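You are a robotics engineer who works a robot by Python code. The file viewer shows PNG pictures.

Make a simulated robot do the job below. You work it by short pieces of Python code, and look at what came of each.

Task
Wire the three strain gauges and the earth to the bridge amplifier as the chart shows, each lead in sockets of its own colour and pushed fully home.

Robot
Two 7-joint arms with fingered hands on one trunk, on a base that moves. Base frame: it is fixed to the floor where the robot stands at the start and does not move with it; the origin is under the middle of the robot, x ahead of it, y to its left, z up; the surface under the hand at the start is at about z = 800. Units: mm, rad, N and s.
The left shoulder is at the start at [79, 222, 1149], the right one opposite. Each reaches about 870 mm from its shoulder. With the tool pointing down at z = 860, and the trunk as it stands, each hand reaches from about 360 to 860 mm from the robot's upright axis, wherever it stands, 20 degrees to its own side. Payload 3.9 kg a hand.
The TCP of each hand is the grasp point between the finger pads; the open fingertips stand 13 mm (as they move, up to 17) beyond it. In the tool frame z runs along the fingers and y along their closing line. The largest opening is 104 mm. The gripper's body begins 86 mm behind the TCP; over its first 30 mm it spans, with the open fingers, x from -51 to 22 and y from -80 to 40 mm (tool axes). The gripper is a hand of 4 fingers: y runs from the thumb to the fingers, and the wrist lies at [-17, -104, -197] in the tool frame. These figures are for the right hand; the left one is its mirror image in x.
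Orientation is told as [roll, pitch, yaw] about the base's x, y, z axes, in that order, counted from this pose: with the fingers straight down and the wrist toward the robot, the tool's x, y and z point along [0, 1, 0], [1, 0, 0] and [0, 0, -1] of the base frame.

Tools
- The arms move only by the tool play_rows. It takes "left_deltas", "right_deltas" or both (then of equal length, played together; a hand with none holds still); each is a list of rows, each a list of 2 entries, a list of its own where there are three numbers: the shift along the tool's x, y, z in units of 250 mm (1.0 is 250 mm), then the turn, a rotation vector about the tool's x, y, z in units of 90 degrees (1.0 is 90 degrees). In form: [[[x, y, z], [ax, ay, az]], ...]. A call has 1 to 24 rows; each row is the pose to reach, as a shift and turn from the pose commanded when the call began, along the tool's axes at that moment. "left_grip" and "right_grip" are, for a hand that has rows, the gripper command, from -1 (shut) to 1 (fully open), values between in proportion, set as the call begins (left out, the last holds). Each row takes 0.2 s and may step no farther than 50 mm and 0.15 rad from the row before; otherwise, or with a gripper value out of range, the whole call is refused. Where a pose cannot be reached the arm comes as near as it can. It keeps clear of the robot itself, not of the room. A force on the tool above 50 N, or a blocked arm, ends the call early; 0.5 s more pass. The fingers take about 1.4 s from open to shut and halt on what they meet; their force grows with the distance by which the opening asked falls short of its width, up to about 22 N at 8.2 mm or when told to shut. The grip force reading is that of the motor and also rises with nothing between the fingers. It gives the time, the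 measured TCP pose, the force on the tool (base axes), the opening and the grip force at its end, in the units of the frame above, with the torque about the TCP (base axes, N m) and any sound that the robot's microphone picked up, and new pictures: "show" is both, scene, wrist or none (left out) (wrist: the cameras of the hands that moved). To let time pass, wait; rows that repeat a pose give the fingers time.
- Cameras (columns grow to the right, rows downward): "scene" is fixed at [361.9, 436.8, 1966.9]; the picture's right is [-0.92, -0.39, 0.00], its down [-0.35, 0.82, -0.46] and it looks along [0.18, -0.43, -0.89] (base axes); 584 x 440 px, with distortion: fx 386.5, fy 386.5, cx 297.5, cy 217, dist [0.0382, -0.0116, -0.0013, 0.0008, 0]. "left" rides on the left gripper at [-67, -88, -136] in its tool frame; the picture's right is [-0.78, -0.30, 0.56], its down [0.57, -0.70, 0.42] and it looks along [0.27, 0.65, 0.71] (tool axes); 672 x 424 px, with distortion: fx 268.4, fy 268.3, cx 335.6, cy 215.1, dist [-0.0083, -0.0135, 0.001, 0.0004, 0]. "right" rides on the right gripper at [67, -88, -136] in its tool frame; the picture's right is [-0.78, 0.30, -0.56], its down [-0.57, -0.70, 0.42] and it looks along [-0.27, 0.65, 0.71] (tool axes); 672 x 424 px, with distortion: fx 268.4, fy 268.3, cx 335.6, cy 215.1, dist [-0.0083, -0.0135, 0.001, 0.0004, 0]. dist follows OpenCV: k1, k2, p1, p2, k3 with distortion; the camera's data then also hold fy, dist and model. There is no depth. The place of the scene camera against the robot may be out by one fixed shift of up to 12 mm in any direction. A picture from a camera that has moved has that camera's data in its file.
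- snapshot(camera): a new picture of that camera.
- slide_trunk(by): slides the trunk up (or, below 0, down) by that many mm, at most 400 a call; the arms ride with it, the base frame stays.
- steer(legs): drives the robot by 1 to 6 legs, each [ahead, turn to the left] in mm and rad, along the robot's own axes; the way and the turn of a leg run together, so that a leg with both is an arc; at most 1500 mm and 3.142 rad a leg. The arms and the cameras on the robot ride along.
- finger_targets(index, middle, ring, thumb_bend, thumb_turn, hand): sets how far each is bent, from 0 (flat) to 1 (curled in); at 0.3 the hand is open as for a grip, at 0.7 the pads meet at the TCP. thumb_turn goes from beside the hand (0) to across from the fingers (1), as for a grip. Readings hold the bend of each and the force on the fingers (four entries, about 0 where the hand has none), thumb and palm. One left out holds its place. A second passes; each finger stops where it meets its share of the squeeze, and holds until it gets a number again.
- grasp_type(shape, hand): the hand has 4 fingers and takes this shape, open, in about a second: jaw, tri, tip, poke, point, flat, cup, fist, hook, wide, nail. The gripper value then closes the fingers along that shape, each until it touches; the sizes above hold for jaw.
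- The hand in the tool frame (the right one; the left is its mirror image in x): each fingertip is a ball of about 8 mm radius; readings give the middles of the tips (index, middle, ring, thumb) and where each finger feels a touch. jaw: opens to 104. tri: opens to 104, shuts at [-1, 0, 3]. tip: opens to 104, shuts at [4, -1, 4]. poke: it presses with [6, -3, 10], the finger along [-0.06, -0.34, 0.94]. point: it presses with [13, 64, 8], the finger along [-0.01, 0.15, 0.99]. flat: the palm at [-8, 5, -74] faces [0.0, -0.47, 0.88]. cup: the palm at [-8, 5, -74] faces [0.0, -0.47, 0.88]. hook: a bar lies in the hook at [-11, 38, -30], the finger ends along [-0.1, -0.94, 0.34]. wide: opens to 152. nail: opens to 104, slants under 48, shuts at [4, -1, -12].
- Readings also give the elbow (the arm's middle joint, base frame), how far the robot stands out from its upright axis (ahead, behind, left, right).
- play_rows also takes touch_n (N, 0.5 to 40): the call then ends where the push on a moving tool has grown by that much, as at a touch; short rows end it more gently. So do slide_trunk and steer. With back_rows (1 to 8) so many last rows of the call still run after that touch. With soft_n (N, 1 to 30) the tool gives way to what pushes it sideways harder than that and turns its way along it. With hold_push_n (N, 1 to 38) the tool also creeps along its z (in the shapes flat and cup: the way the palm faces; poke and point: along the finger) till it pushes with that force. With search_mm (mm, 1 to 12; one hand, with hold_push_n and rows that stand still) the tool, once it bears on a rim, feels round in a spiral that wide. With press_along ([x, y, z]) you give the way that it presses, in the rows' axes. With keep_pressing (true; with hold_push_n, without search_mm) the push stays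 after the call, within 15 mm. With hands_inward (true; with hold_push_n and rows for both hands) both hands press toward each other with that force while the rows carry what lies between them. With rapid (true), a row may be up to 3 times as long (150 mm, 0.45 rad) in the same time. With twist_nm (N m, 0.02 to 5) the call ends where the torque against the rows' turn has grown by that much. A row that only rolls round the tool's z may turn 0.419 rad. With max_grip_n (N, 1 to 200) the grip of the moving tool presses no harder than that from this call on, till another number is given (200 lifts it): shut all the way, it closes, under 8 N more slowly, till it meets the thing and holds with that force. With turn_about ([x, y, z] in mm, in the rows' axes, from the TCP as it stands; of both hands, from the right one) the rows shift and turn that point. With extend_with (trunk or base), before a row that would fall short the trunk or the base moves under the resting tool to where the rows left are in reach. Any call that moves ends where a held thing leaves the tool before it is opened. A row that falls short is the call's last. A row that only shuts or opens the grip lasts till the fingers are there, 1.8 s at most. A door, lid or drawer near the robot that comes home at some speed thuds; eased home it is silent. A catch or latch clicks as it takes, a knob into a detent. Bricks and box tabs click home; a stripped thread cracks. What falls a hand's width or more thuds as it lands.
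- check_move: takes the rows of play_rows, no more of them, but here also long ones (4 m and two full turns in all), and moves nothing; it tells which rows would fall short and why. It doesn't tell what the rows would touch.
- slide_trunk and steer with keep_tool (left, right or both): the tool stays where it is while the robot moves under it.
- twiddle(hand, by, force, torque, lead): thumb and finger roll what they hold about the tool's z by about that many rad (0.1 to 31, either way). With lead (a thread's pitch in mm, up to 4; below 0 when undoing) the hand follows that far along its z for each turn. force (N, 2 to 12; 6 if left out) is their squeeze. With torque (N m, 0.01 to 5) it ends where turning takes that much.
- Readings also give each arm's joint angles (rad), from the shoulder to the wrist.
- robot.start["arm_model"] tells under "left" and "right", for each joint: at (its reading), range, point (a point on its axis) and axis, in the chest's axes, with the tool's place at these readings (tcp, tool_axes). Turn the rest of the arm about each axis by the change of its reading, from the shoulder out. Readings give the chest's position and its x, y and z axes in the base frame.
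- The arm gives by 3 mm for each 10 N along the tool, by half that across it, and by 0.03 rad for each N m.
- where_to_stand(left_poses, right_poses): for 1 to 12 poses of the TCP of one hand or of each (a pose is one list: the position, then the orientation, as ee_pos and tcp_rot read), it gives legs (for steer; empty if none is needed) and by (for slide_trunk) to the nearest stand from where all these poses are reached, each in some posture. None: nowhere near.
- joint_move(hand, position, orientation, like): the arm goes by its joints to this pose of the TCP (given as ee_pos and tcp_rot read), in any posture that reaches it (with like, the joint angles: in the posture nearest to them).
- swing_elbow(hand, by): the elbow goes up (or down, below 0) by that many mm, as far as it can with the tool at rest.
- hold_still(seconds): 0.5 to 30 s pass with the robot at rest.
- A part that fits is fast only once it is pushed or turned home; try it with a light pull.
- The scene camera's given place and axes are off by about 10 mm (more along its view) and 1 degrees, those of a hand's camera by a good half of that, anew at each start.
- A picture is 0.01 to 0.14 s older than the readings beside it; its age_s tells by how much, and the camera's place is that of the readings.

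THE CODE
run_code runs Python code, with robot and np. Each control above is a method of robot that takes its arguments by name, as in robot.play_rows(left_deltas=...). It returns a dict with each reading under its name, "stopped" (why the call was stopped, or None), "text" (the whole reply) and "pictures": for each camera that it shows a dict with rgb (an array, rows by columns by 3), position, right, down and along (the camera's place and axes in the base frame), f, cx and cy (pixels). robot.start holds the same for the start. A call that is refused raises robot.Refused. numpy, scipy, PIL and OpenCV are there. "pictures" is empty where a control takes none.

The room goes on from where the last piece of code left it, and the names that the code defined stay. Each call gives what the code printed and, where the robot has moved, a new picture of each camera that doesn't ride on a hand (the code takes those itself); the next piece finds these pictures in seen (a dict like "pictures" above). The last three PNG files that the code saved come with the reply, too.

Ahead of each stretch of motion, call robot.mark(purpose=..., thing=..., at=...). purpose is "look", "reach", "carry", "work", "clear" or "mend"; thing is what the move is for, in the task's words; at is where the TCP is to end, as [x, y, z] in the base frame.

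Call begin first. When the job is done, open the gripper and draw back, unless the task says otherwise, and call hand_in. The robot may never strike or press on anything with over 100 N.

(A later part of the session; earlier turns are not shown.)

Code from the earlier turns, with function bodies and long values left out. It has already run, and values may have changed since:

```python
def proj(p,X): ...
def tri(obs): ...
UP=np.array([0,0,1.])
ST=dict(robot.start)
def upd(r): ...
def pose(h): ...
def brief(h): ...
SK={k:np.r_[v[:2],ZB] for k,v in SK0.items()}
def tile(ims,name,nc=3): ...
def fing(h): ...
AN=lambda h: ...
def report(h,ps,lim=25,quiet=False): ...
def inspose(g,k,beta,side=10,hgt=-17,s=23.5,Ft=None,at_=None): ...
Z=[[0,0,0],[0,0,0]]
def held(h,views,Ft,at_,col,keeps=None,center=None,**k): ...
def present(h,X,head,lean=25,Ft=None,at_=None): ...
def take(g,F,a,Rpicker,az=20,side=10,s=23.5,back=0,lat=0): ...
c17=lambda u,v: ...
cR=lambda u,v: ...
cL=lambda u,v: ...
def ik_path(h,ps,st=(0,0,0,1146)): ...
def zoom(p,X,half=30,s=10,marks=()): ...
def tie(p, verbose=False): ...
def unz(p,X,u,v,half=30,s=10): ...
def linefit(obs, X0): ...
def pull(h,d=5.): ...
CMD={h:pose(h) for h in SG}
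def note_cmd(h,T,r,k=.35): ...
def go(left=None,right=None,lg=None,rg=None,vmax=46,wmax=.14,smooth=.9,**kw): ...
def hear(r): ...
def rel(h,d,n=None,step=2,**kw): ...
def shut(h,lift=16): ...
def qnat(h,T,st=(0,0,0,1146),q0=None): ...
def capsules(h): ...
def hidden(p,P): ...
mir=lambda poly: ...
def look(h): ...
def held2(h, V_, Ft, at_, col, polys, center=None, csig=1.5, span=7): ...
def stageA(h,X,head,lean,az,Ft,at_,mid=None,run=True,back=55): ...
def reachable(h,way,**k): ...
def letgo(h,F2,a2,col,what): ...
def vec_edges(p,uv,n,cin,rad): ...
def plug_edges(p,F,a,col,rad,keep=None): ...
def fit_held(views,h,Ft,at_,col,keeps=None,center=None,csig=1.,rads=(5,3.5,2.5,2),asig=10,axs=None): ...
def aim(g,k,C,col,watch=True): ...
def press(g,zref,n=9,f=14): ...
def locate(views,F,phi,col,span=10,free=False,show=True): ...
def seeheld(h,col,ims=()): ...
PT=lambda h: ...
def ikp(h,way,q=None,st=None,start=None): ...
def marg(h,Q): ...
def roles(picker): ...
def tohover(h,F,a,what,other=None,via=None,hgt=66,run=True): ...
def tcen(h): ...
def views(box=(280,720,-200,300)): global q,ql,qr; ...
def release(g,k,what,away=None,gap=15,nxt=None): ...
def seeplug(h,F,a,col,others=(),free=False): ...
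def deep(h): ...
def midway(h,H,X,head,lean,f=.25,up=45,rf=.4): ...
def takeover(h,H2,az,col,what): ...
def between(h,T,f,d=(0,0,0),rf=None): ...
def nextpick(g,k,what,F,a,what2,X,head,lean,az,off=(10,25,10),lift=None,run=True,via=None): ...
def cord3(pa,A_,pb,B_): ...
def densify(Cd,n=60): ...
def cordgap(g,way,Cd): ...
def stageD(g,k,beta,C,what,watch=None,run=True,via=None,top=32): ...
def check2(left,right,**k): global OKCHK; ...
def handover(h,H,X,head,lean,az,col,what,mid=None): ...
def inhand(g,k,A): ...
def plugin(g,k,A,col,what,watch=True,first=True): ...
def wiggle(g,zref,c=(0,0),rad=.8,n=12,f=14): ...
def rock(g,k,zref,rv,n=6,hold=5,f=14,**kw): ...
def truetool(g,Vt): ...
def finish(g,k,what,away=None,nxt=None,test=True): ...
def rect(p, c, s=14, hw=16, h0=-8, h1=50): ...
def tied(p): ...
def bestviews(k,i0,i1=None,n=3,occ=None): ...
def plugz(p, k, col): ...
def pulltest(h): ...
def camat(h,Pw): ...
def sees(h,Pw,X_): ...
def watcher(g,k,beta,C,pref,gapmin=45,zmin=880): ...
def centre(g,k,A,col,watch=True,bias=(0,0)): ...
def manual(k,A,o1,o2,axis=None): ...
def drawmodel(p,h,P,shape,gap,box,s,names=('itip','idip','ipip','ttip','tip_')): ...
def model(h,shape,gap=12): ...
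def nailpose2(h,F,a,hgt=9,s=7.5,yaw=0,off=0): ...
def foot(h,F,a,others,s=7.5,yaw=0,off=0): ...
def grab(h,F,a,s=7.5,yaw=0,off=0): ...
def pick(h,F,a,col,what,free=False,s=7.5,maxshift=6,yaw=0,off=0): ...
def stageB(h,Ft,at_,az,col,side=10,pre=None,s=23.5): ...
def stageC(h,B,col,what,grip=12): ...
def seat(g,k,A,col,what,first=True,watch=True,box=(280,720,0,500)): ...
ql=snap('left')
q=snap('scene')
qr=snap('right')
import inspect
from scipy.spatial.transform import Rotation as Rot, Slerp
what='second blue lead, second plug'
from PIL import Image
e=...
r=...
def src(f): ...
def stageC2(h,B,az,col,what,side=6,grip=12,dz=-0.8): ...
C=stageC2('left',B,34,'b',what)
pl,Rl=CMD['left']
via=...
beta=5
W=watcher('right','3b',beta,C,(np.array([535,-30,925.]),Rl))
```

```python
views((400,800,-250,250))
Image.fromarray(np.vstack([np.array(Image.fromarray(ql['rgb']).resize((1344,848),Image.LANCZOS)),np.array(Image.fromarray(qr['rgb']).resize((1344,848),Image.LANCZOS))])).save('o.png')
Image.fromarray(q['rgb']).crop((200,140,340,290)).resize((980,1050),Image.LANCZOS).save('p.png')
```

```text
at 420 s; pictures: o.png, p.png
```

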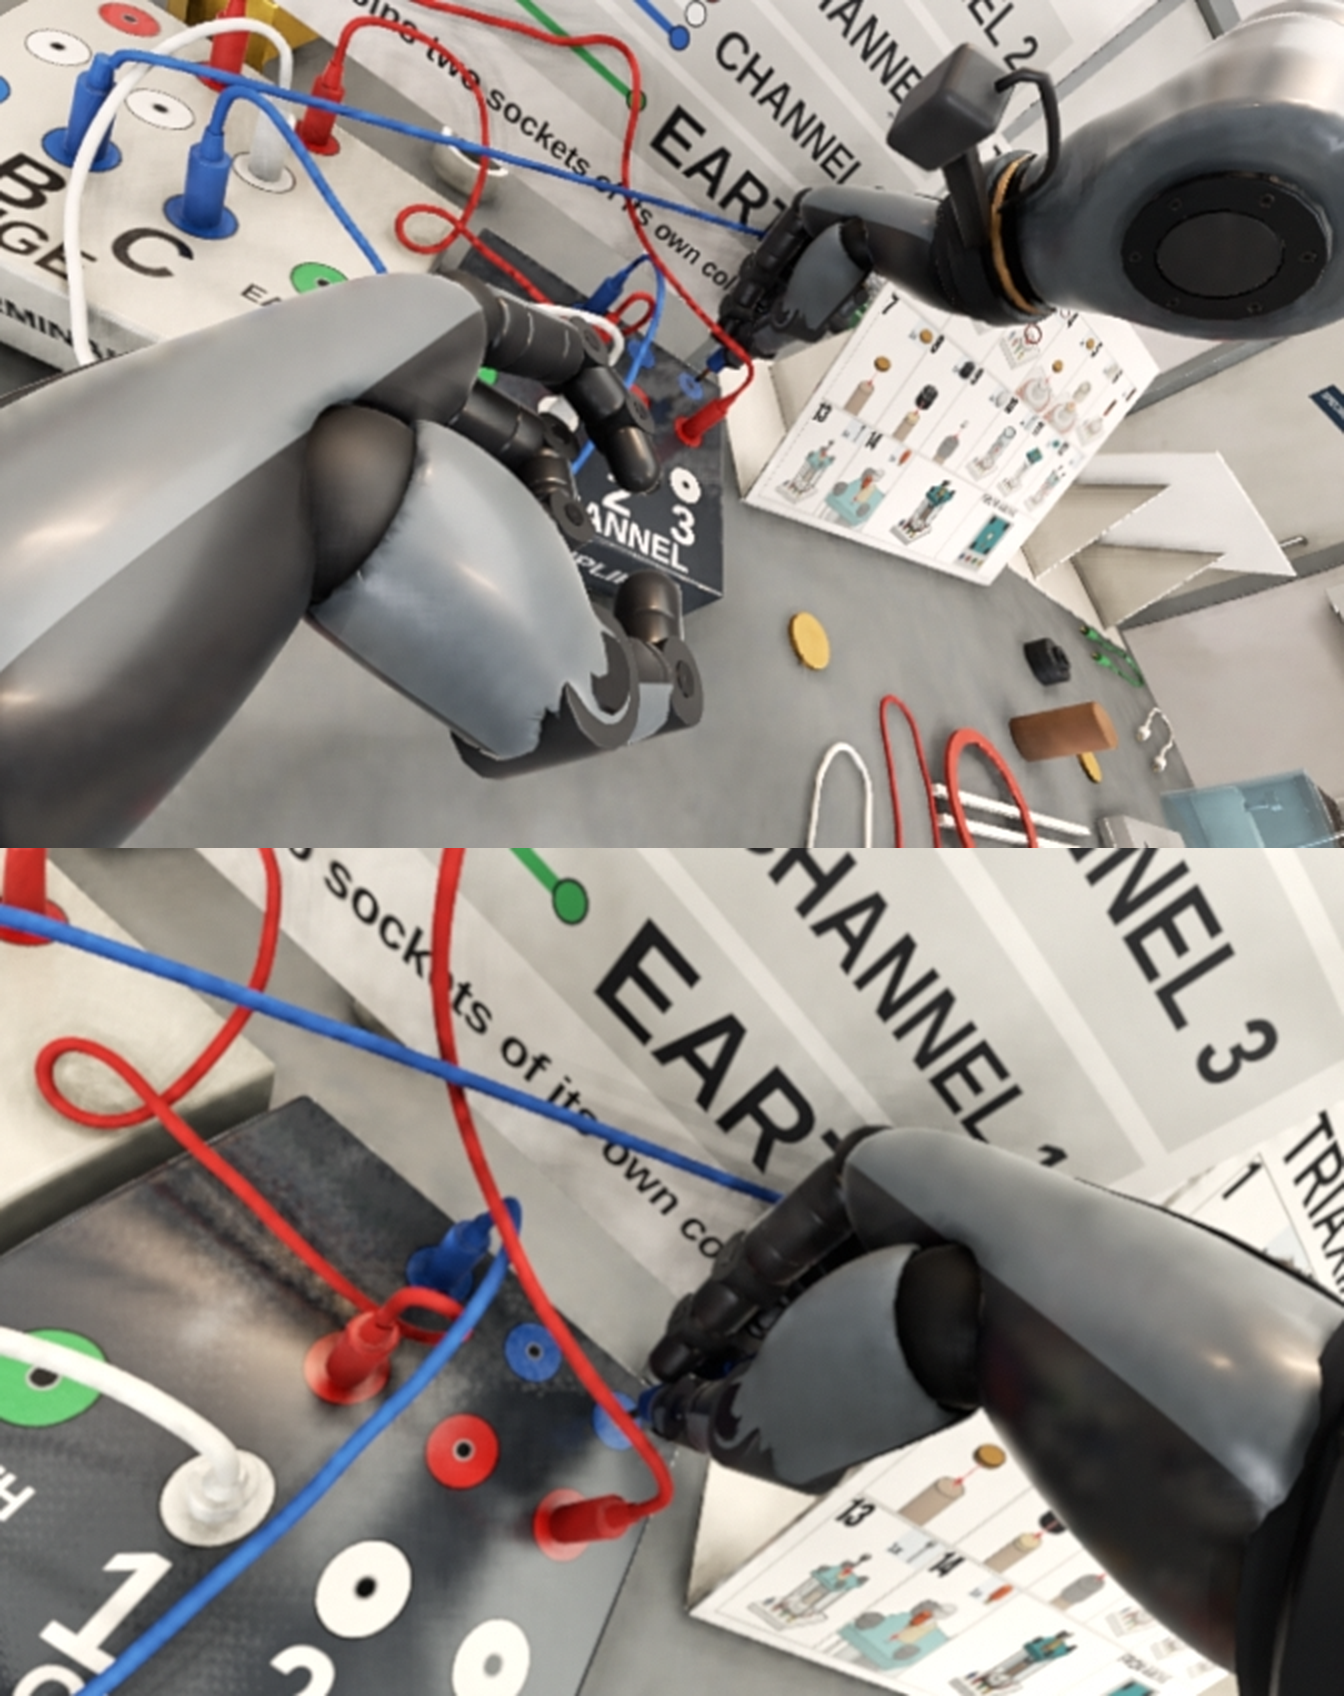

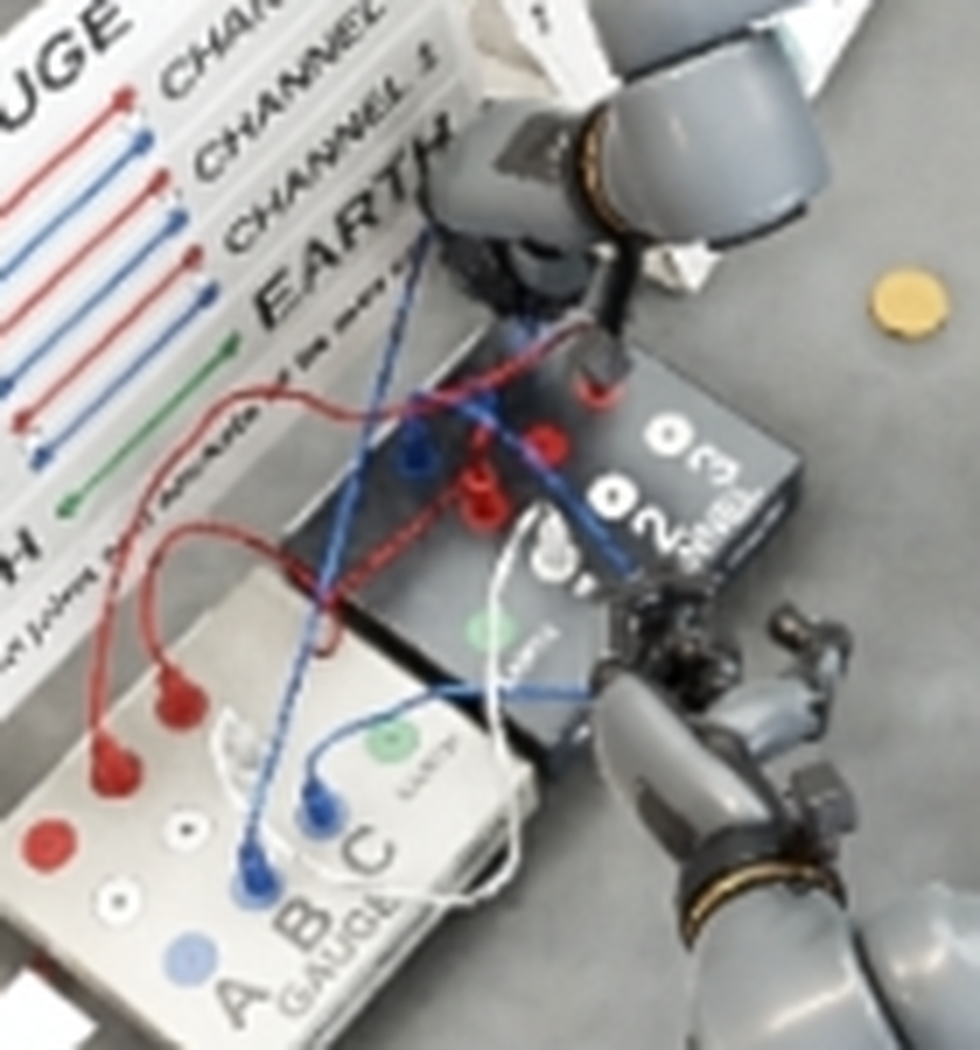

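```python
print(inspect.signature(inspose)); src(seat); src(aim)
C2=(np.array([-1.86,-1.94,26.09]),np.array([-0.05,-0.02,1.0])/np.linalg.norm([-0.05,-0.02,1.0]))
for b in (5,22,30,38,46):
    T=inspose('right','3b',b,hgt=-17,Ft=C2[0],at_=C2[1]); print(b,end=' '); 
    T9=inspose('right','3b',b,hgt=6,Ft=C2[0],at_=C2[1])
    report('right',[T9]); report('right',[T]); print(reachable('right',[T9,T]))
```

```text
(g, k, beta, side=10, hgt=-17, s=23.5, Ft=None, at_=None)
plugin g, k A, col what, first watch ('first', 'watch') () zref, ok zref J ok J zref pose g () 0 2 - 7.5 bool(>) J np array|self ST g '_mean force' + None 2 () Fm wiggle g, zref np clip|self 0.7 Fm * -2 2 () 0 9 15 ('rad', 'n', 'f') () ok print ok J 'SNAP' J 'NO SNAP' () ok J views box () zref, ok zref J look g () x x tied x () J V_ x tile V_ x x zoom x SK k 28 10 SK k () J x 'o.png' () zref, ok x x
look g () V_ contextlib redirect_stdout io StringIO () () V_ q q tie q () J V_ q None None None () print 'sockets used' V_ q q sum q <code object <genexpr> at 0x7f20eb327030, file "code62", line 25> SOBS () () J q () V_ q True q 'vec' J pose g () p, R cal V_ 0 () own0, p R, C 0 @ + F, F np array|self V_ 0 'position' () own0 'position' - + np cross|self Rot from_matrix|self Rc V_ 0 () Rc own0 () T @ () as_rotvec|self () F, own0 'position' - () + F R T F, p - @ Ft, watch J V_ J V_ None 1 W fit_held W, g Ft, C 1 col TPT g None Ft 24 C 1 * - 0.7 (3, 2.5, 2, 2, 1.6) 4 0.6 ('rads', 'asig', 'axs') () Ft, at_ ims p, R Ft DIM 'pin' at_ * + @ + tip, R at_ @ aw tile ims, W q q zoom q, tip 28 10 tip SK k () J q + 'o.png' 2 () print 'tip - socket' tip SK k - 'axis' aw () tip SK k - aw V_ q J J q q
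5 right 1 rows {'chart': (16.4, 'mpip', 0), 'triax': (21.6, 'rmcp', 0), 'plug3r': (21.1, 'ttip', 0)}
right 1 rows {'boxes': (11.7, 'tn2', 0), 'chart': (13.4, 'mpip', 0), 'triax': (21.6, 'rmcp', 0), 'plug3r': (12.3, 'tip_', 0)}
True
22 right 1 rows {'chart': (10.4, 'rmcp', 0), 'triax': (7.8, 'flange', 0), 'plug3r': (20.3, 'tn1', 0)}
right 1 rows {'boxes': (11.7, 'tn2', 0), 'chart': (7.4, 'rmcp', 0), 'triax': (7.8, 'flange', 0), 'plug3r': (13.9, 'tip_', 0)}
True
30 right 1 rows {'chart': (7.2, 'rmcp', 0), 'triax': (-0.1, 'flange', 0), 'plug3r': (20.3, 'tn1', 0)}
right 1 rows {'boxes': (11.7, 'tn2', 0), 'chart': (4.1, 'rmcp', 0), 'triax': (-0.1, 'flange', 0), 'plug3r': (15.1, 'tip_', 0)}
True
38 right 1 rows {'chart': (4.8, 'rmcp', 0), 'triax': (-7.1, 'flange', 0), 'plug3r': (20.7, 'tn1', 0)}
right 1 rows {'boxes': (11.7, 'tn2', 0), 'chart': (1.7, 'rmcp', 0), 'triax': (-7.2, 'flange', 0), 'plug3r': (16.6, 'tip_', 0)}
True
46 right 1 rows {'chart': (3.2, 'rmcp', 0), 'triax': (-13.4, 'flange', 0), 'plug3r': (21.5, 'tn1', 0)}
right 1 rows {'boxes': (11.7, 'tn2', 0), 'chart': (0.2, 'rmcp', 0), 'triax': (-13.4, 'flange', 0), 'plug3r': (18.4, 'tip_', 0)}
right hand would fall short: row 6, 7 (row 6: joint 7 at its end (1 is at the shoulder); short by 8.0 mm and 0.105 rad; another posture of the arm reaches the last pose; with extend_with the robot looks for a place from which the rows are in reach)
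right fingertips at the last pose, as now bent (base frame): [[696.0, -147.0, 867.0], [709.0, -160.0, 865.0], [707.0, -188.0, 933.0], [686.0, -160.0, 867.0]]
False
at 425 s; pictures: scene
```

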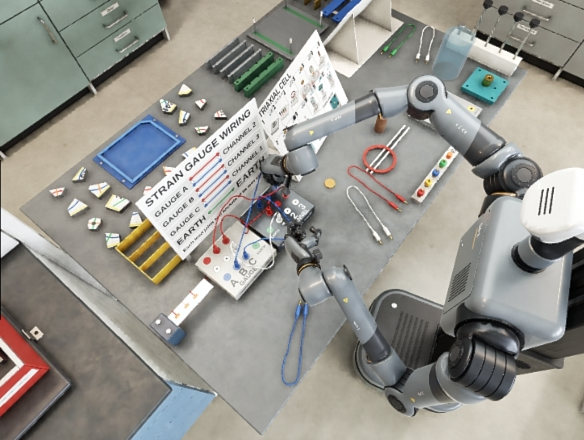

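```python
beta=20
T=inspose('right','3b',beta,hgt=7,Ft=C[0],at_=C[1])
report('right',[T])
robot.mark(purpose='carry',thing=what,at=(T[0]-[0,0,24]).tolist())
go(right=[T],wmax=0.09)
fing('right')
A=aim('right','3b',C2,'b')
```

```text
right 1 rows {'chart': (14.9, 'rpip', 0), 'plug3r': (19.6, 'tn1', 0)}
right t 426.7 stop: None p [695.3, -154.4, 892.9] F [-1.1, 4.8, -0.7] T [-0.27, 0.0, 0.18] gap 0.2 grip 12.0 ff [7.5, 10.9, 0.0, 0.1, 11.4, 0.0] q [1.618, 0.965, -1.754, 1.316, -1.778, 0.752, -2.342]
   err [-1.03 -3.09 -0.87] [ 0.23 -0.14 -0.24]
right bend [0.71, 0.68, 1.0, 0.69, 1.0] ff [7.5, 10.9, 0.0, 0.1, 11.4, 0.0] tips [7.6, 4.2, 3.9] [-0.3, -9.7, 2.8] touch [[2.3, 3.1, 4.1], [-7.9, 6.5, 3.6], None, [-2.5, -3.8, 2.5]] gap 0.2 F [0.57, -0.07, 0.41]
sockets used [5, 6]
held F [-2.06 -1.5  26.5 ] a [-0.07  0.02  1.  ] tip [-3.27 -1.2  43.46] theta 85.9 side 1.0 grip s 24.1
tip - socket [-0.65 -7.85  6.19] axis [ 0.05 -0.13 -0.99]
at 428 s; pictures: scene, o.png
```

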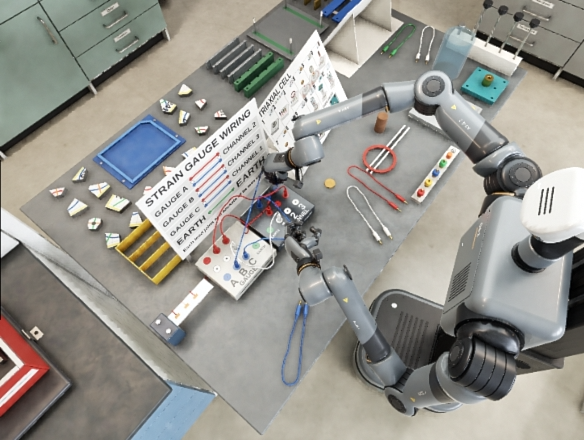

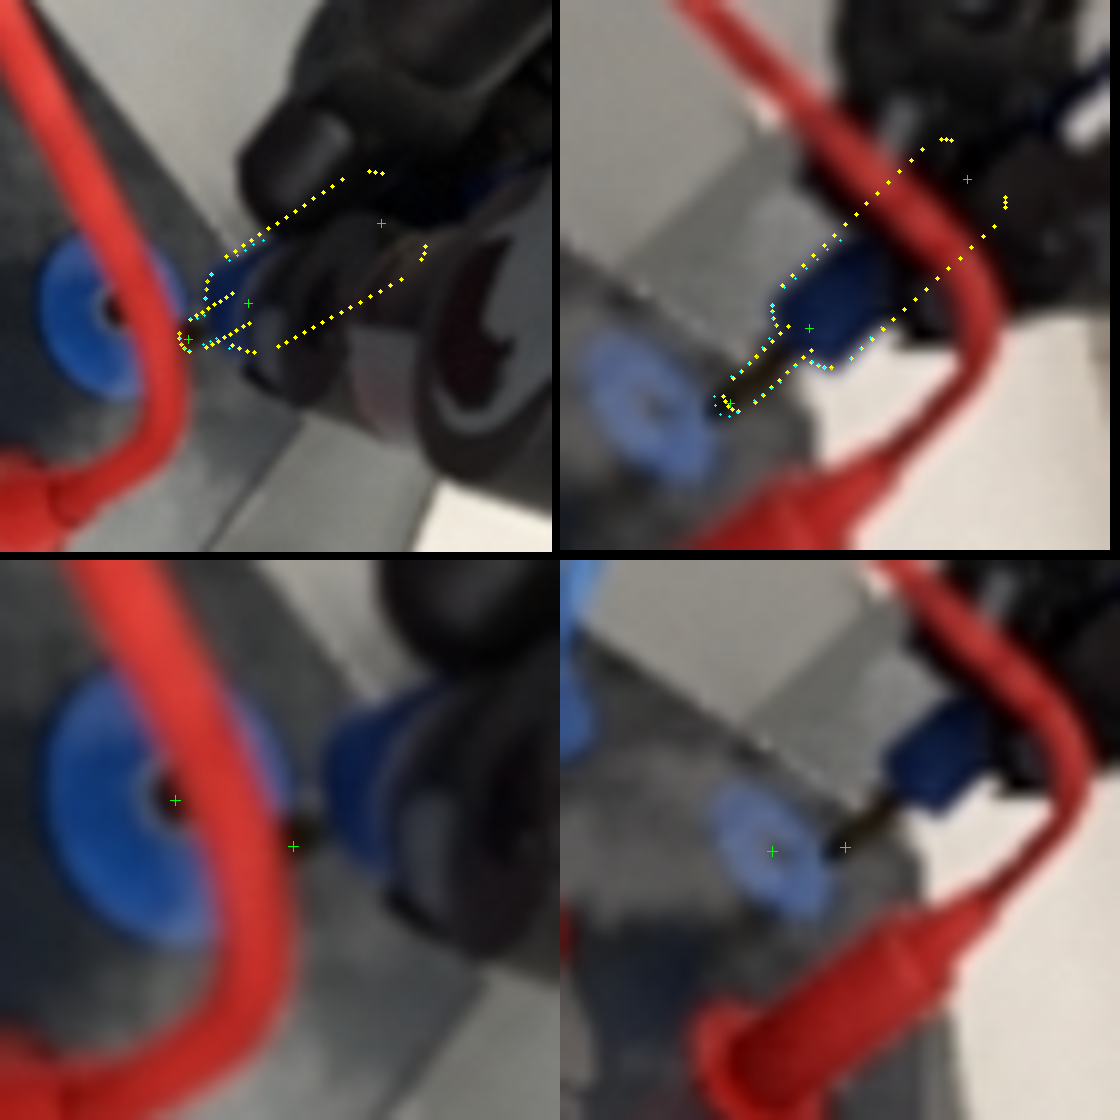

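```python
src(plugin); print(); src(centre); print(); src(press); print(); src(go); print(); src(manual)
```

```text
inhand g, k A () C, A d, aw _ CMD g p, R pose g () 0 pm SK k d + pm - p + tip first J np cross|self aw UP () 0.8 * rv Rot from_rotvec|self rv () as_matrix|self () Rr tip, d 0 d 1 4.5 d 2 - + Rr p, tip - @ + Rr R @ T go () g T 6 0.03 ('vmax', 'wmax') () aim g, k C, col watch () d2 aw, _ np linalg norm|self d2 None 2 () 3.5 bool(>) J print 'AIM OFF' () d2 d CMD g p, R pose g () 0 2 d 2 - zref int np ceil|self d 2 7.5 + 2.5 / () () n range 1 n 1 + () i i R T np array|self d 0 d 1 d 2 7.5 + i * n / () @ 250 / tolist|self () (0, 0, 0) J rows i R T np array|self d 0 d 1 min 0.5 max d 2 3 - 0 () () () @ 250 / tolist|self () (0, 0, 0) rows + rows upd robot play_rows () g '_deltas' + rows 'touch_n' 4.5 () () r note_cmd g, p d 0 d 1 d 2 7.5 - + R r () brief g () hear r () zref pose g () 0 2 - dep print 'depth' round dep 1 () () dep 3.5 bool(<) J r 'stopped' J dep 5 bool(<) J print 'NOT IN' () zref False robot mark|self 'work' what pose g () 0 None 2 zref 17 - ('purpose', 'thing', 'at') () zref press g zref () i

inhand g, k A () C, A d, aw _, d bias 0 bias 1 0 + d CMD g p, R pose g () 0 pm SK k d + pm - p + tip np cross|self aw UP () 0.8 * rv Rot from_rotvec|self rv () as_matrix|self () Rr go () g, tip d 0 d 1 4.5 d 2 - + Rr, p tip - @ + Rr, R @ 6 0.03 ('vmax', 'wmax') () aim g, k C, col watch ()

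upd robot play_rows () g '_deltas' + Z n * f pose g () 1 T UP @ tolist|self () ('hold_push_n', 'press_along') () () r brief g () hear r () o print 'depth' round zref pose g () 0 2 - 1 () () fing g () any <code object <genexpr> at 0x7f20eb262e30, file "code63", line 13> o () ()

'left' left 'right' right h w h, w w J J h, w J W h w max smooth vmax wmax <code object <genexpr> at 0x7f20eb054290, file "code54", line 9> W items|self () () () n W items|self () h w h, w h sample CMD h w + vmax wmax n smooth ('smooth',) () J PS h w int np ceil|self n 24 / () () nc np linspace|self 0 n, nc 1 + () round|self () astype|self int () cuts, W h h, h CMD h J h base zip cuts None -1 cuts 1 None () a b W h h, h '_deltas' + torows base h PS, h a b () () J args h a 0 bool(==) J lg J lg args 'left_grip' rg J rg args 'right_grip' upd robot play_rows () args kw () () r W h h, h PS, h b 1 - J h base r 'stopped' J any base <code object <genexpr> at 0x7f20eb2c14d0, file "code54", line 18> W () () J J J W h note_cmd h base h r () brief h () pose h () p R print '   err' p W, h -1 0 - np rad2deg|self Rot from_matrix|self R W, h -1 1 T @ () as_rotvec|self () () () J hear r () r w h w h h h h

SK k A 0 + tip tri zip A 2 o1, o2 () v o v, o v proj v, tip () np array|self o () 10.0 / + J o v () X_, e print 'tip - socket' X_ SK k - e () X_ SK k - axis J A 1 J axis A 2 o v
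at 428 s; pictures: none, as the robot has not moved
```

```python
aw=A[1]*np.array([1,0.6,1]); aw/=np.linalg.norm(aw)
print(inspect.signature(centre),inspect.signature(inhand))
C3=inhand('right','3b',A); print(C3)
g='right'; p,R=CMD[g]; pm=pose(g)[0]; d=A[0]
tip=SK['3b']+d-pm+p
rv=np.cross(aw,UP)*0.8 if False else np.cross(aw,-UP)*0.8
Rr=Rot.from_rotvec(rv).as_matrix(); print('new axis',Rr@A[1])
T=(tip-np.array([d[0],d[1],d[2]-4.5])+Rr@(p-tip),Rr@R)
report(g,[T])
go(right=[T],vmax=6,wmax=0.03)
A=aim('right','3b',C3,'b')
```

```text
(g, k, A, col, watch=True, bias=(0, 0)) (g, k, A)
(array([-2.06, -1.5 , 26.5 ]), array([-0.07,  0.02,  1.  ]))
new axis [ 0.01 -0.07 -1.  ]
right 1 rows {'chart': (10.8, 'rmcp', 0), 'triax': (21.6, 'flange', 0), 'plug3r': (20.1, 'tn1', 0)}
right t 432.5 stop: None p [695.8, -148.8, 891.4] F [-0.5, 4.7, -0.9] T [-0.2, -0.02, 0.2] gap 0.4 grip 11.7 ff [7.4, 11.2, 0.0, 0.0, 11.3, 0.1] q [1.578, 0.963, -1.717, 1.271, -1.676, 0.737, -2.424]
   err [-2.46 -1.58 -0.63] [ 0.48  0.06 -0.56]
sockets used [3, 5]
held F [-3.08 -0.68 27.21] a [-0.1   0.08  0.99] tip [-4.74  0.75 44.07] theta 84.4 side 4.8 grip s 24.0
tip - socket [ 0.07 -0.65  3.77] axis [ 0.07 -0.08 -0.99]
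at 433 s; pictures: scene, o.png
```

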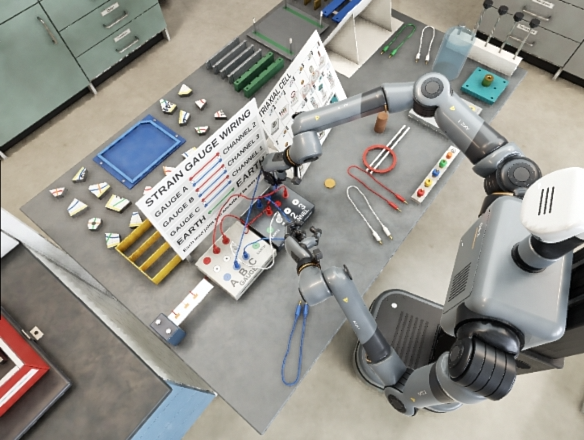

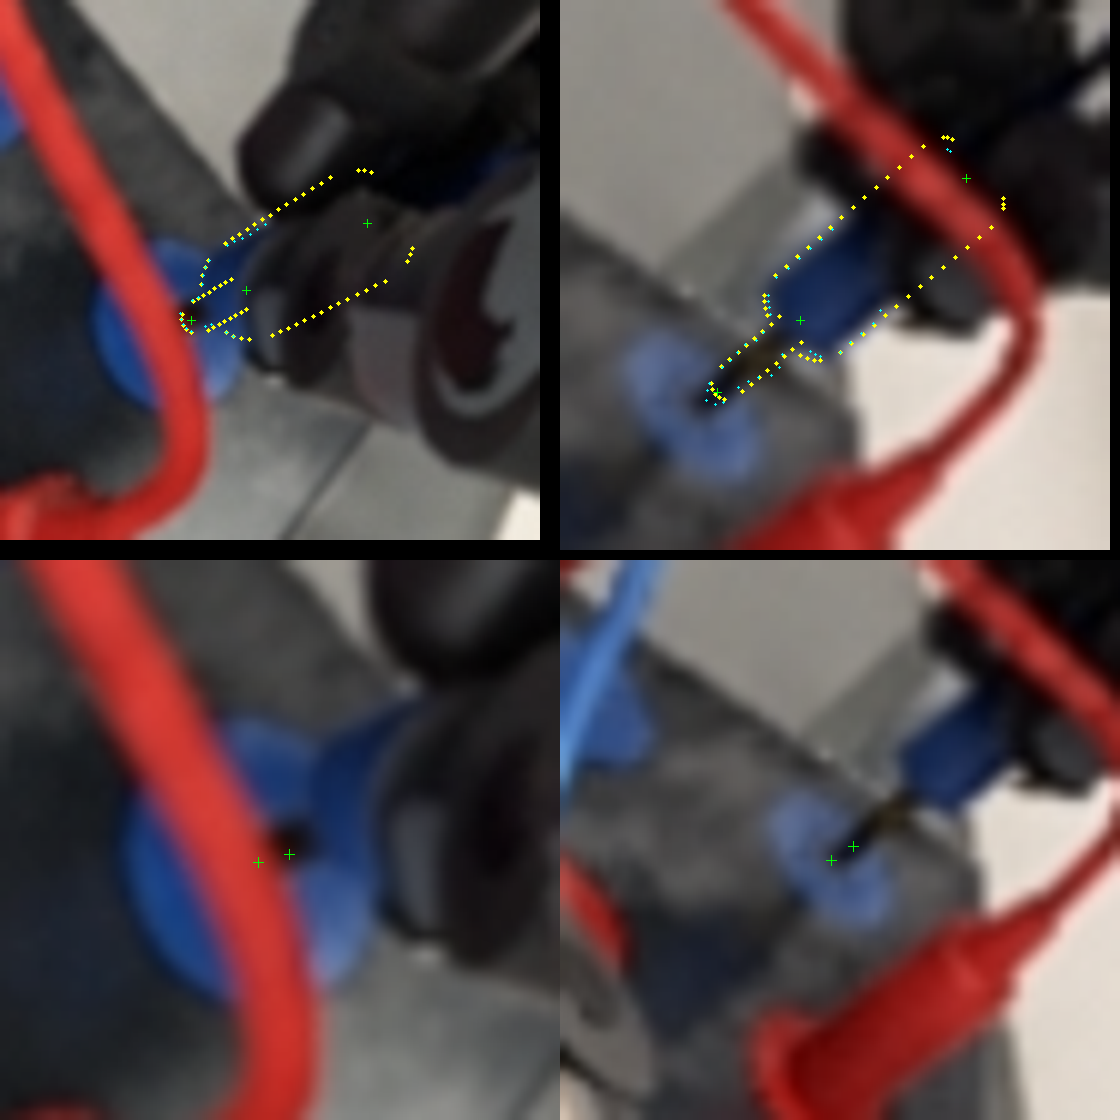

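```python
zref,ok=plugin('right','3b',A,'b',what,first=False); print(zref,ok)
V_=[tied(x) for x in look('right')]
tile([zoom(x,SK['3b']+[0,0,12],34,8,[SK['3b']]) for x in V_],'o.png')
```

```text
right t 434.8 stop: stopped in row 6 (right hand): the force on the tool changed by as much as was asked; the commanded pose now lies on the row's line, as far along as the tool got p [696.5, -149.0, 888.5] F [-1.0, 3.7, 0.6] T [-0.21, 0.02, 0.16] gap 0.4 grip 11.9 ff [7.7, 11.4, 0.1, 0.0, 11.8, 0.1] q [1.587, 0.955, -1.744, 1.264, -1.669, 0.719, -2.421]
  !! ["stopped in row 6 (right hand): the force on the tool changed by as much as was asked; the commanded pose now lies on the row's line, as far along as the tool got"]
depth -0.9
NOT IN
887.6341096509709 False
at 436 s; pictures: scene, o.png
```

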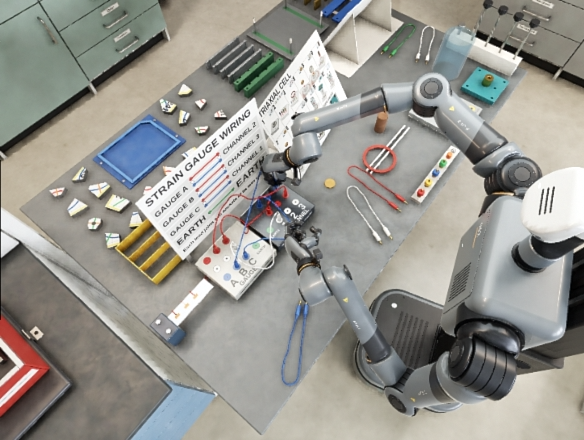

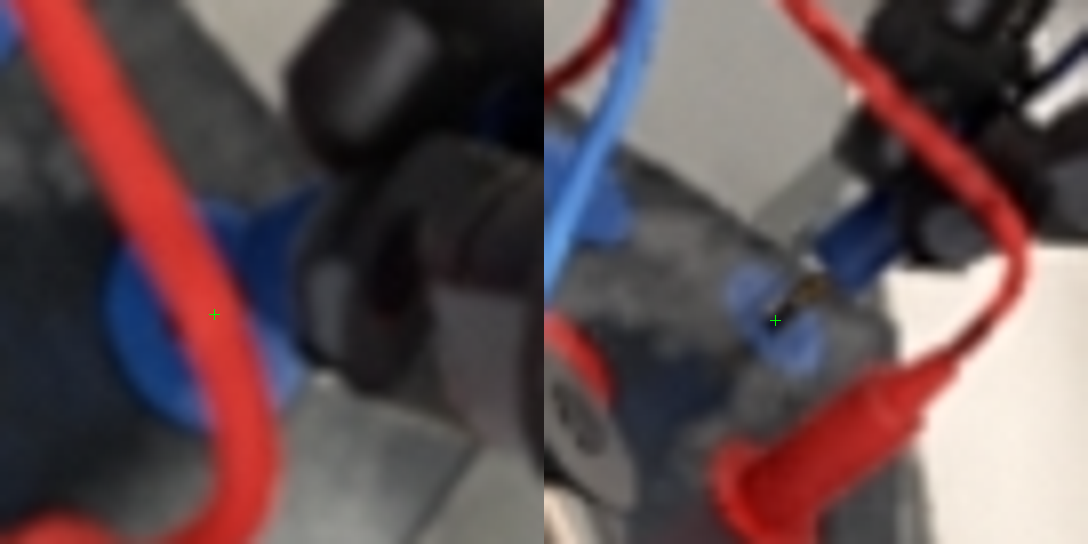

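```python
C3=inhand('right','3b',A)
A=aim('right','3b',C3,'b'); print(ST['right_contact_force'],ST['right_wrist_torque']); src(wiggle)
```

```text
sockets used [3, 6]
held F [ 0.07 -3.56 25.2 ] a [0.01 0.01 1.  ] tip [ 0.26 -3.4  42.2 ] theta 89.4 side 0.5 grip s 24.4
tip - socket [-3.51  3.6   2.83] axis [-0.    0.01 -1.  ]
[-1.0, 3.7, 0.6] [-0.21, 0.02, 0.16]
pose g () 1 R rows range n () i i np pi * 2 / t, i n 2 - bool(<) J rad J 0 rr, rows append|self R T np array|self c 0 rr np cos|self t () * + c 1 rr np sin|self t () * + 0 () @ 250 / tolist|self () (0, 0, 0) () J upd robot play_rows () g '_deltas' + rows f, R T UP @ tolist|self () ('hold_push_n', 'press_along') () () r brief g () hear r () o print 'depth' round zref pose g () 0 2 - 1 () () fing g () any <code object <genexpr> at 0x7f20eb326c30, file "code128", line 7> o () ()
at 436 s; pictures: o.png
```

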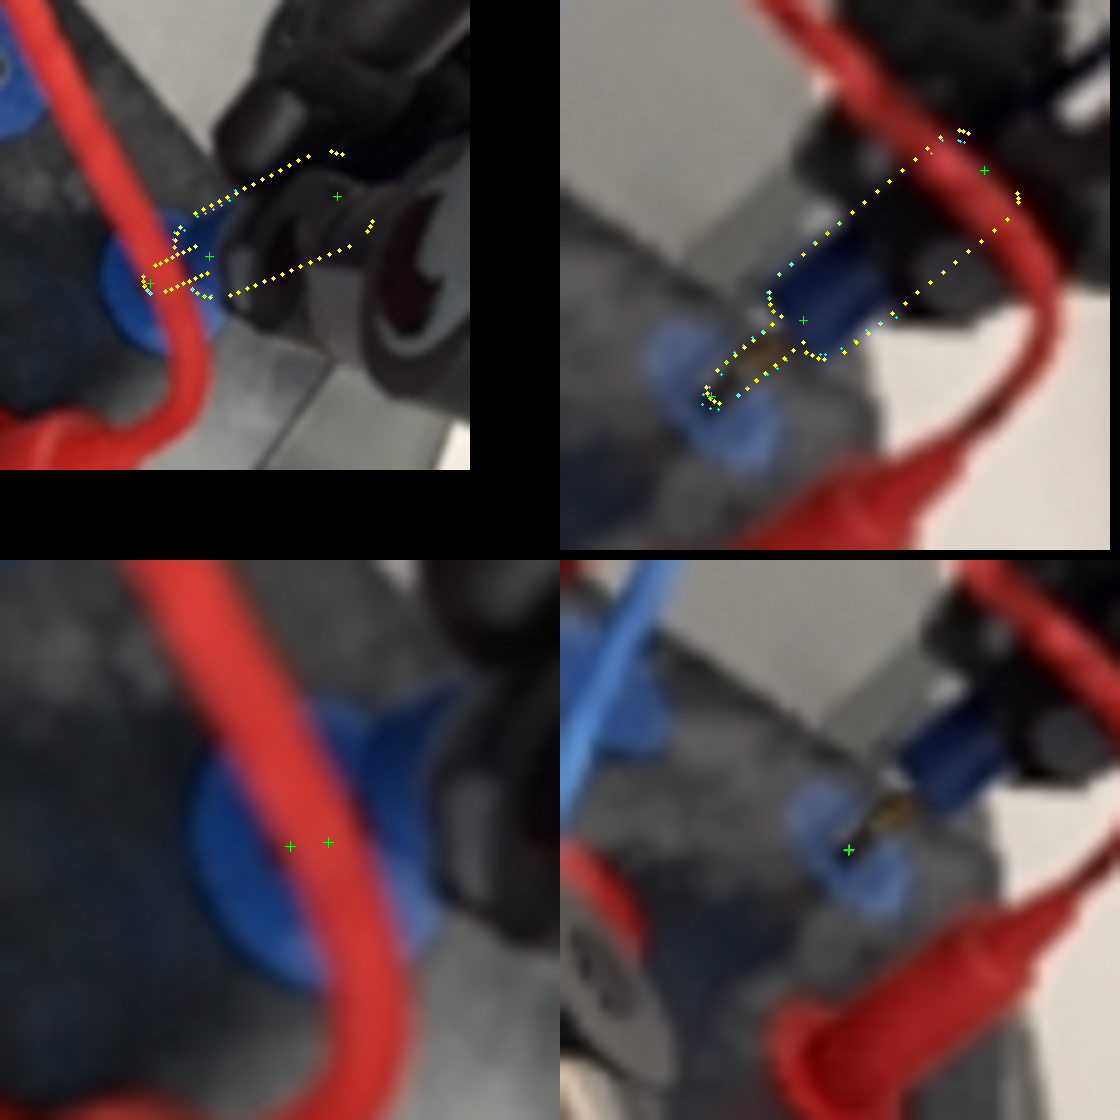

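```python
g='right'; robot.mark(purpose='work',thing=what,at=[696,-149,871])
R=pose(g)[1]
print(Z)
r=upd(robot.play_rows(right_deltas=Z*2,hold_push_n=12,search_mm=3,press_along=(R.T@-UP).tolist()))
brief(g); print(hear(r)); print(r['text'][:600]); print('depth',zref-pose(g)[0][2]); fing(g)
V_=[tied(x) for x in look('right')]
tile([zoom(x,SK['3b']+[0,0,12],34,8,[SK['3b']]) for x in V_],'o.png')
```

```text
[[0, 0, 0], [0, 0, 0]]
Traceback (most recent call last):
  File "code223", line 4, in <module>
    r=upd(robot.play_rows(right_deltas=Z*2,hold_push_n=12,search_mm=3,press_along=(R.T@-UP).tolist()))
          ~~~~~~~~~~~~~~~^^^^^^^^^^^^^^^^^^^^^^^^^^^^^^^^^^^^^^^^^^^^^^^^^^^^^^^^^^^^^^^^^^^^^^^^^^^^
Refused: a row must be a list of 2 entries
at 436 s; pictures: none, as the robot has not moved
```

```python
r=upd(robot.play_rows(right_deltas=[Z]*2,hold_push_n=12,search_mm=3,press_along=(R.T@-UP).tolist()))
brief(g); print(hear(r)); print([k for k in r if 'search' in k or 'felt' in k], r['stopped']); print('depth',zref-pose(g)[0][2]); fing(g)
print(r['text'][:400])
V_=[tied(x) for x in look('right')]
tile([zoom(x,SK['3b']+[0,0,12],34,8,[SK['3b']]) for x in V_],'o.png')
```

```text
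right t 452.9 stop: None p [699.7, -146.6, 887.3] F [0.8, 1.8, 6.4] T [-0.14, 0.04, 0.1] gap 1.2 grip 11.9 ff [5.6, 11.8, 0.0, 0.0, 12.8, 0.1] q [1.569, 0.944, -1.723, 1.251, -1.682, 0.724, -2.414]
[]
[] None
depth 0.3341096509709587
right bend [0.71, 0.66, 1.0, 0.68, 1.0] ff [5.6, 11.8, 0.0, 0.0, 12.8, 0.1] tips [7.5, 1.7, 2.8] [0.9, -8.1, 1.7] touch [[2.3, 2.5, 4.8], [-7.3, 8.4, 3.9], None, [-2.2, -1.9, 2.6]] gap 1.2 F [-0.08, 2.39, 5.33]
time_s: 452.9
left_ee_pos: [534.2, -30.9, 923.5]
left_tcp_rot: [-1.27, 0.221, 0.014]
left_contact_force: [-0.6, 0.1, 0.0]
left_mean force: [-0.03, 0.01, -0.01]
left_wrist_torque: [0.01, 0.02, 0.0]
left_finger_gap: 24.8
left_grip_force: 0.2
left_shape: nail
left_bend: [0.71, 0.93, 0.95, 0.5, 1.0]
left_finger forces: [0.1, 0.0, 0.0, 0.1, 0.0, 0.0]
left_fingertips: [[-8.3, 18.8, -11.9], [11.0, -4.4,
at 453 s; pictures: scene, o.png
```

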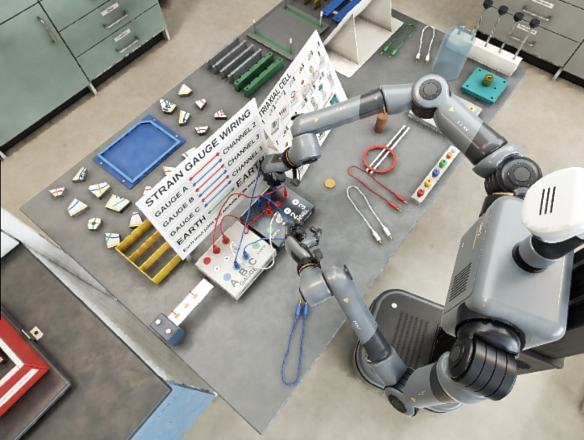

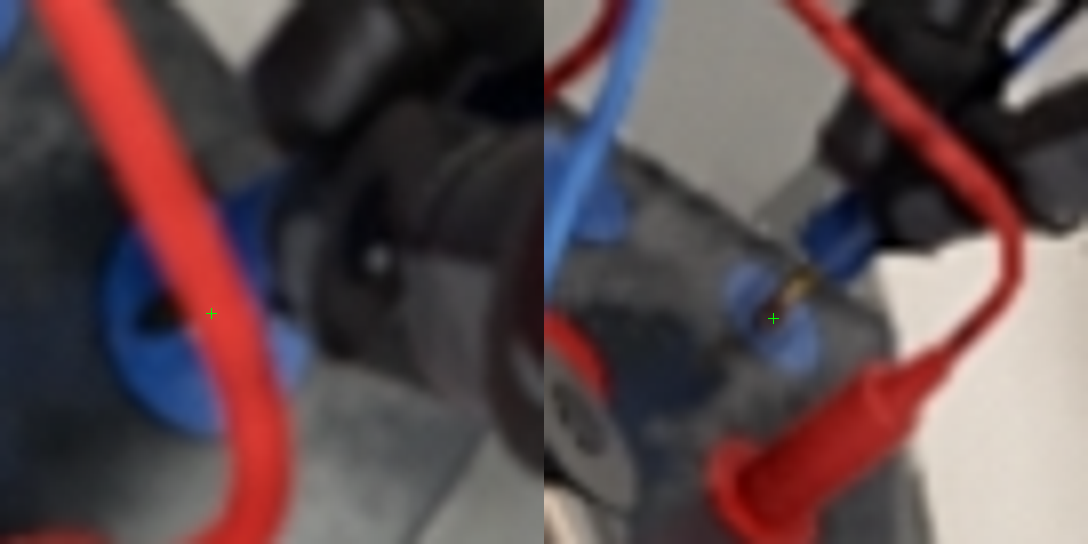

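```python
CMD['right']=pose('right')
robot.mark(purpose='mend',thing=what,at=[700,-147,891])
p,R=CMD['right']
go(right=[(p+np.array([0,0,3.5]),R)],vmax=3)
fing('right')
A=aim('right','3b',(np.array([0.5,-3.0,25.2]),np.array([0.05,-0.05,1])),'b')
```

```text
right t 453.4 stop: None p [699.5, -147.0, 887.8] F [-1.0, 2.7, 0.7] T [-0.15, 0.02, 0.11] gap 1.2 grip 12.0 ff [5.5, 11.5, 0.1, 0.0, 11.9, 0.0] q [1.571, 0.946, -1.721, 1.253, -1.679, 0.73, -2.419]
   err [-0.2 -0.4 -3. ] [-0.19  0.28  0.06]
right bend [0.71, 0.66, 1.0, 0.68, 1.0] ff [5.5, 11.5, 0.1, 0.0, 11.9, 0.0] tips [7.5, 1.7, 2.8] [0.9, -8.1, 1.7] touch [[2.8, 1.5, 4.9], [-8.6, 7.7, 3.6], None, [-2.2, -3.4, 3.0]] gap 1.2 F [-0.08, 2.39, 5.33]
sockets used [4, 5]
held F [-1.9  -3.9  25.74] a [-0.03 -0.07  1.  ] tip [-2.47 -5.03 42.69] theta 88.1 side -3.8 grip s 24.3
tip - socket [-2.04  3.03  1.65] axis [-0.08 -0.03 -1.  ]
at 453 s; pictures: scene, o.png
```

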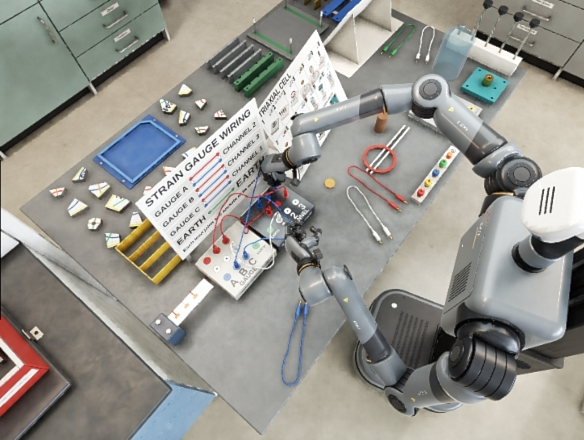

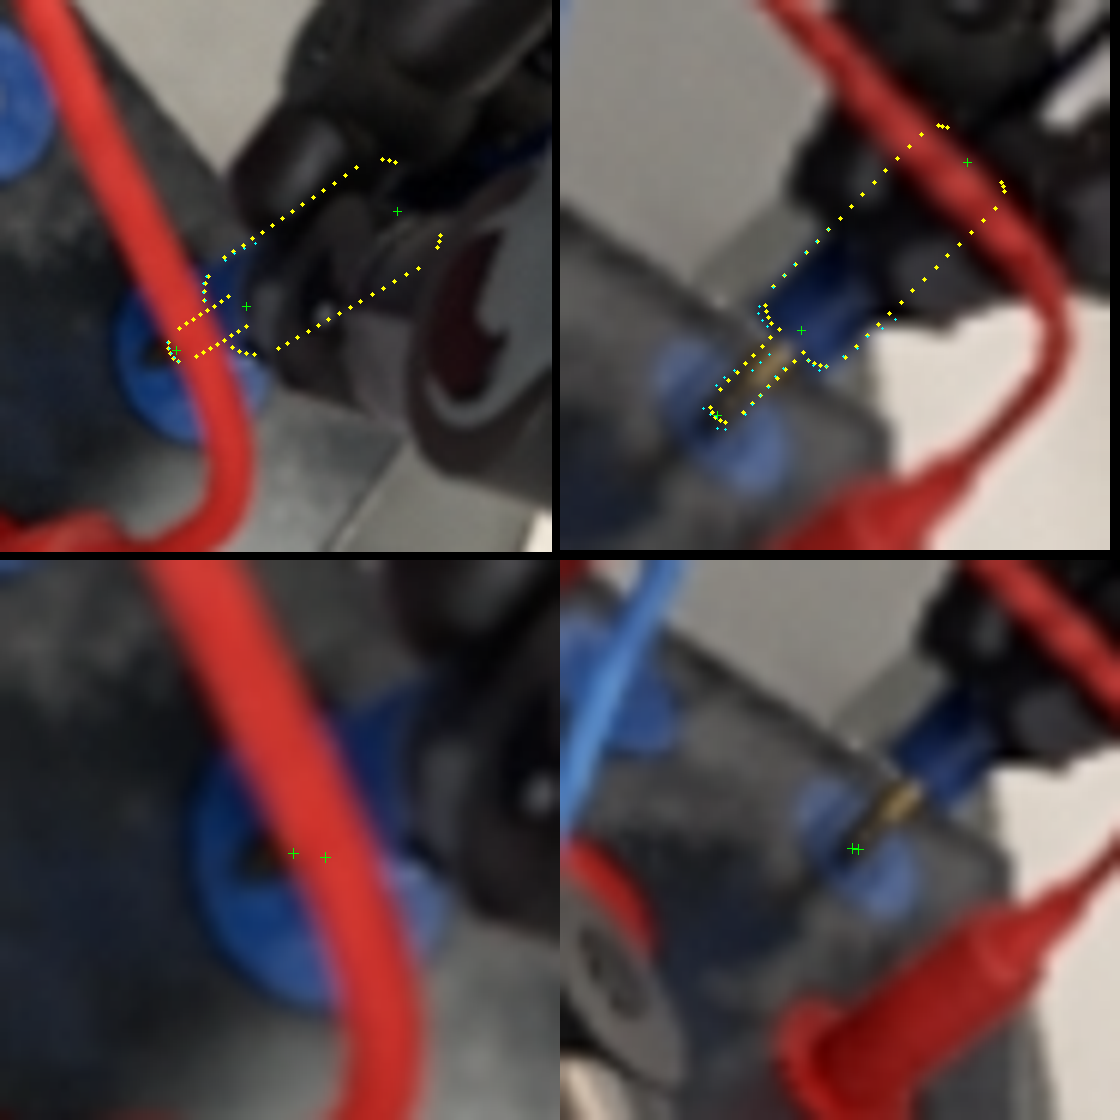

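```python
src(zoom)
def bz(v,P,r=16,s=18,gam=0.55,marks=()):
    uv=proj(v,P); x0,y0=int(round(uv[0]))-r,int(round(uv[1]))-r
    im=Image.fromarray(v['rgb']).crop((x0,y0,x0+2*r,y0+2*r)).resize((2*r*s,2*r*s),Image.BICUBIC)
    a=(255*(np.array(im)/255.)**gam).astype(np.uint8); im=Image.fromarray(a)
    from PIL import ImageDraw
    d=ImageDraw.Draw(im)
    for M,c in marks:
        u=(proj(v,M)-[x0,y0]+0.5)*s
        d.line([u[0]-7,u[1],u[0]+7,u[1]],fill=c); d.line([u[0],u[1]-7,u[0],u[1]+7],fill=c)
    return im,(x0,y0,s)
k='3b'
Zs=[bz(v,SK[k]+[0,0,6],marks=[(SK[k],'yellow'),(SK[k]+A[0],'lime')]) for v in A[2]]
tile([z[0] for z in Zs],'o.png'); print([z[1] for z in Zs])
```

```text
proj p, X () c int c 0 half - () int c 1 half - () y0, x0 cr p, x0 y0, x0 2 half * + y0 2 half * + s () im marks Y cv2 drawMarker|self im tuple proj p, Y () x0, y0 - 0.5 + s * 0.5 - round|self () astype|self int () tolist|self () () (0, 255, 0) 0 10 1 () J im
Traceback (most recent call last):
  File "code226", line 14, in <module>
    tile([z[0] for z in Zs],'o.png'); print([z[1] for z in Zs])
    ~~~~^^^^^^^^^^^^^^^^^^^^^^^^^^^^
  File "code11", line 77, in tile
    h=max(i.shape[0] for i in ims);w=max(i.shape[1] for i in ims);nc=min(nc,len(ims));nr=-(-len(ims)//nc);o=np.zeros((h*nr,w*nc,3),np.uint8)
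  File "code11", line 77, in <genexpr>
    h=max(i.shape[0] for i in ims);w=max(i.shape[1] for i in ims);nc=min(nc,len(ims));nr=-(-len(ims)//nc);o=np.zeros((h*nr,w*nc,3),np.uint8)
          ^^^^^^^
AttributeError: 'Image' object has no attribute 'shape'. Did you mean: 'save'?
at 453 s; pictures: none, as the robot has not moved
```

```python
tile([np.array(z[0]) for z in Zs],'o.png'); print([z[1] for z in Zs])
```

```text
[(306, 269, 18), (331, 174, 18)]
at 453 s; pictures: o.png
```

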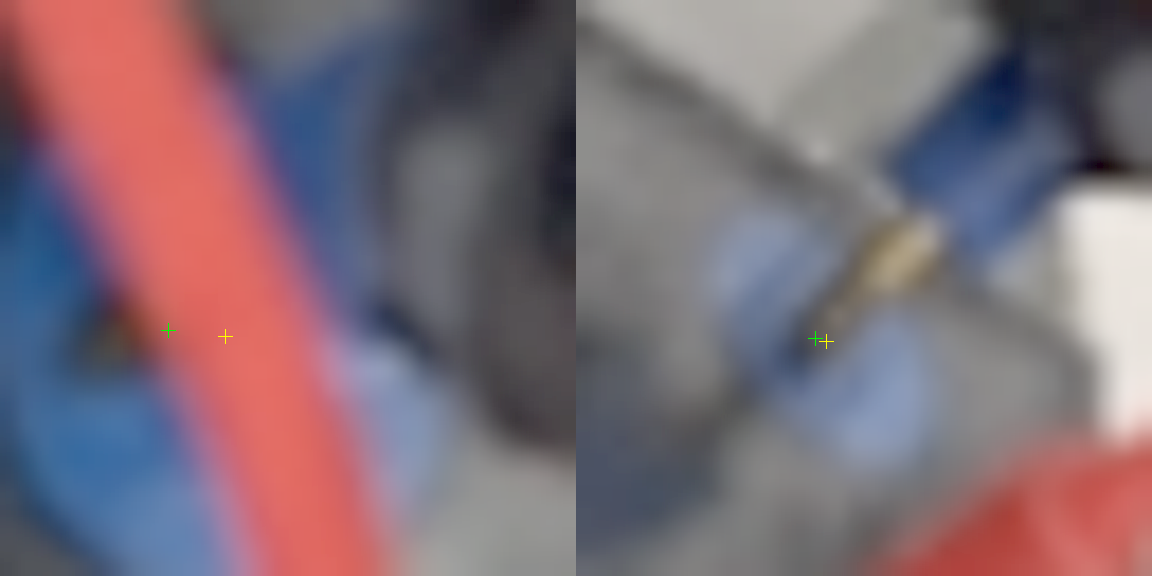

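```python
def zpt(z,xy): x0,y0,s=z[1]; return np.array([x0+xy[0]/s-0.5,y0+xy[1]/s-0.5])
Xt,e=tri([(A[2][0],zpt(Zs[0],(95,355))),(A[2][1],zpt(Zs[1],(222,360)))]) if False else tri(A[2][0],zpt(Zs[0],(95,355)),A[2][1],zpt(Zs[1],(222,360)))
print(Xt-SK[k],e)
Xf,e2=tri(A[2][0],zpt(Zs[0],(320,230)),A[2][1],zpt(Zs[1],(352,228))); print(Xf-SK[k],e2)
src(inhand)
```

```text
Traceback (most recent call last):
  File "code228", line 2, in <module>
    Xt,e=tri([(A[2][0],zpt(Zs[0],(95,355))),(A[2][1],zpt(Zs[1],(222,360)))]) if False else tri(A[2][0],zpt(Zs[0],(95,355)),A[2][1],zpt(Zs[1],(222,360)))
                                                                                           ~~~^^^^^^^^^^^^^^^^^^^^^^^^^^^^^^^^^^^^^^^^^^^^^^^^^^^^^^^^^^
TypeError: tri() takes 1 positional argument but 4 were given
at 453 s; pictures: none, as the robot has not moved
```

```python
Xt,e=tri([(A[2][0],zpt(Zs[0],(95,355))),(A[2][1],zpt(Zs[1],(222,360)))])
print(Xt-SK[k],e)
src(inhand)
print(inhand('right',k,A))
```

```text
[-4.79  5.36  1.54] [np.float64(0.1466313273592043), np.float64(0.07752956113403224)]
pose g () p, R R T A 1 @ a, R T SK k A 0 + p - @ DIM 'pin' a * - a
(array([-1.9 , -3.9 , 25.74]), array([-0.03, -0.07,  1.  ]))
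at 453 s; pictures: none, as the robot has not moved
```

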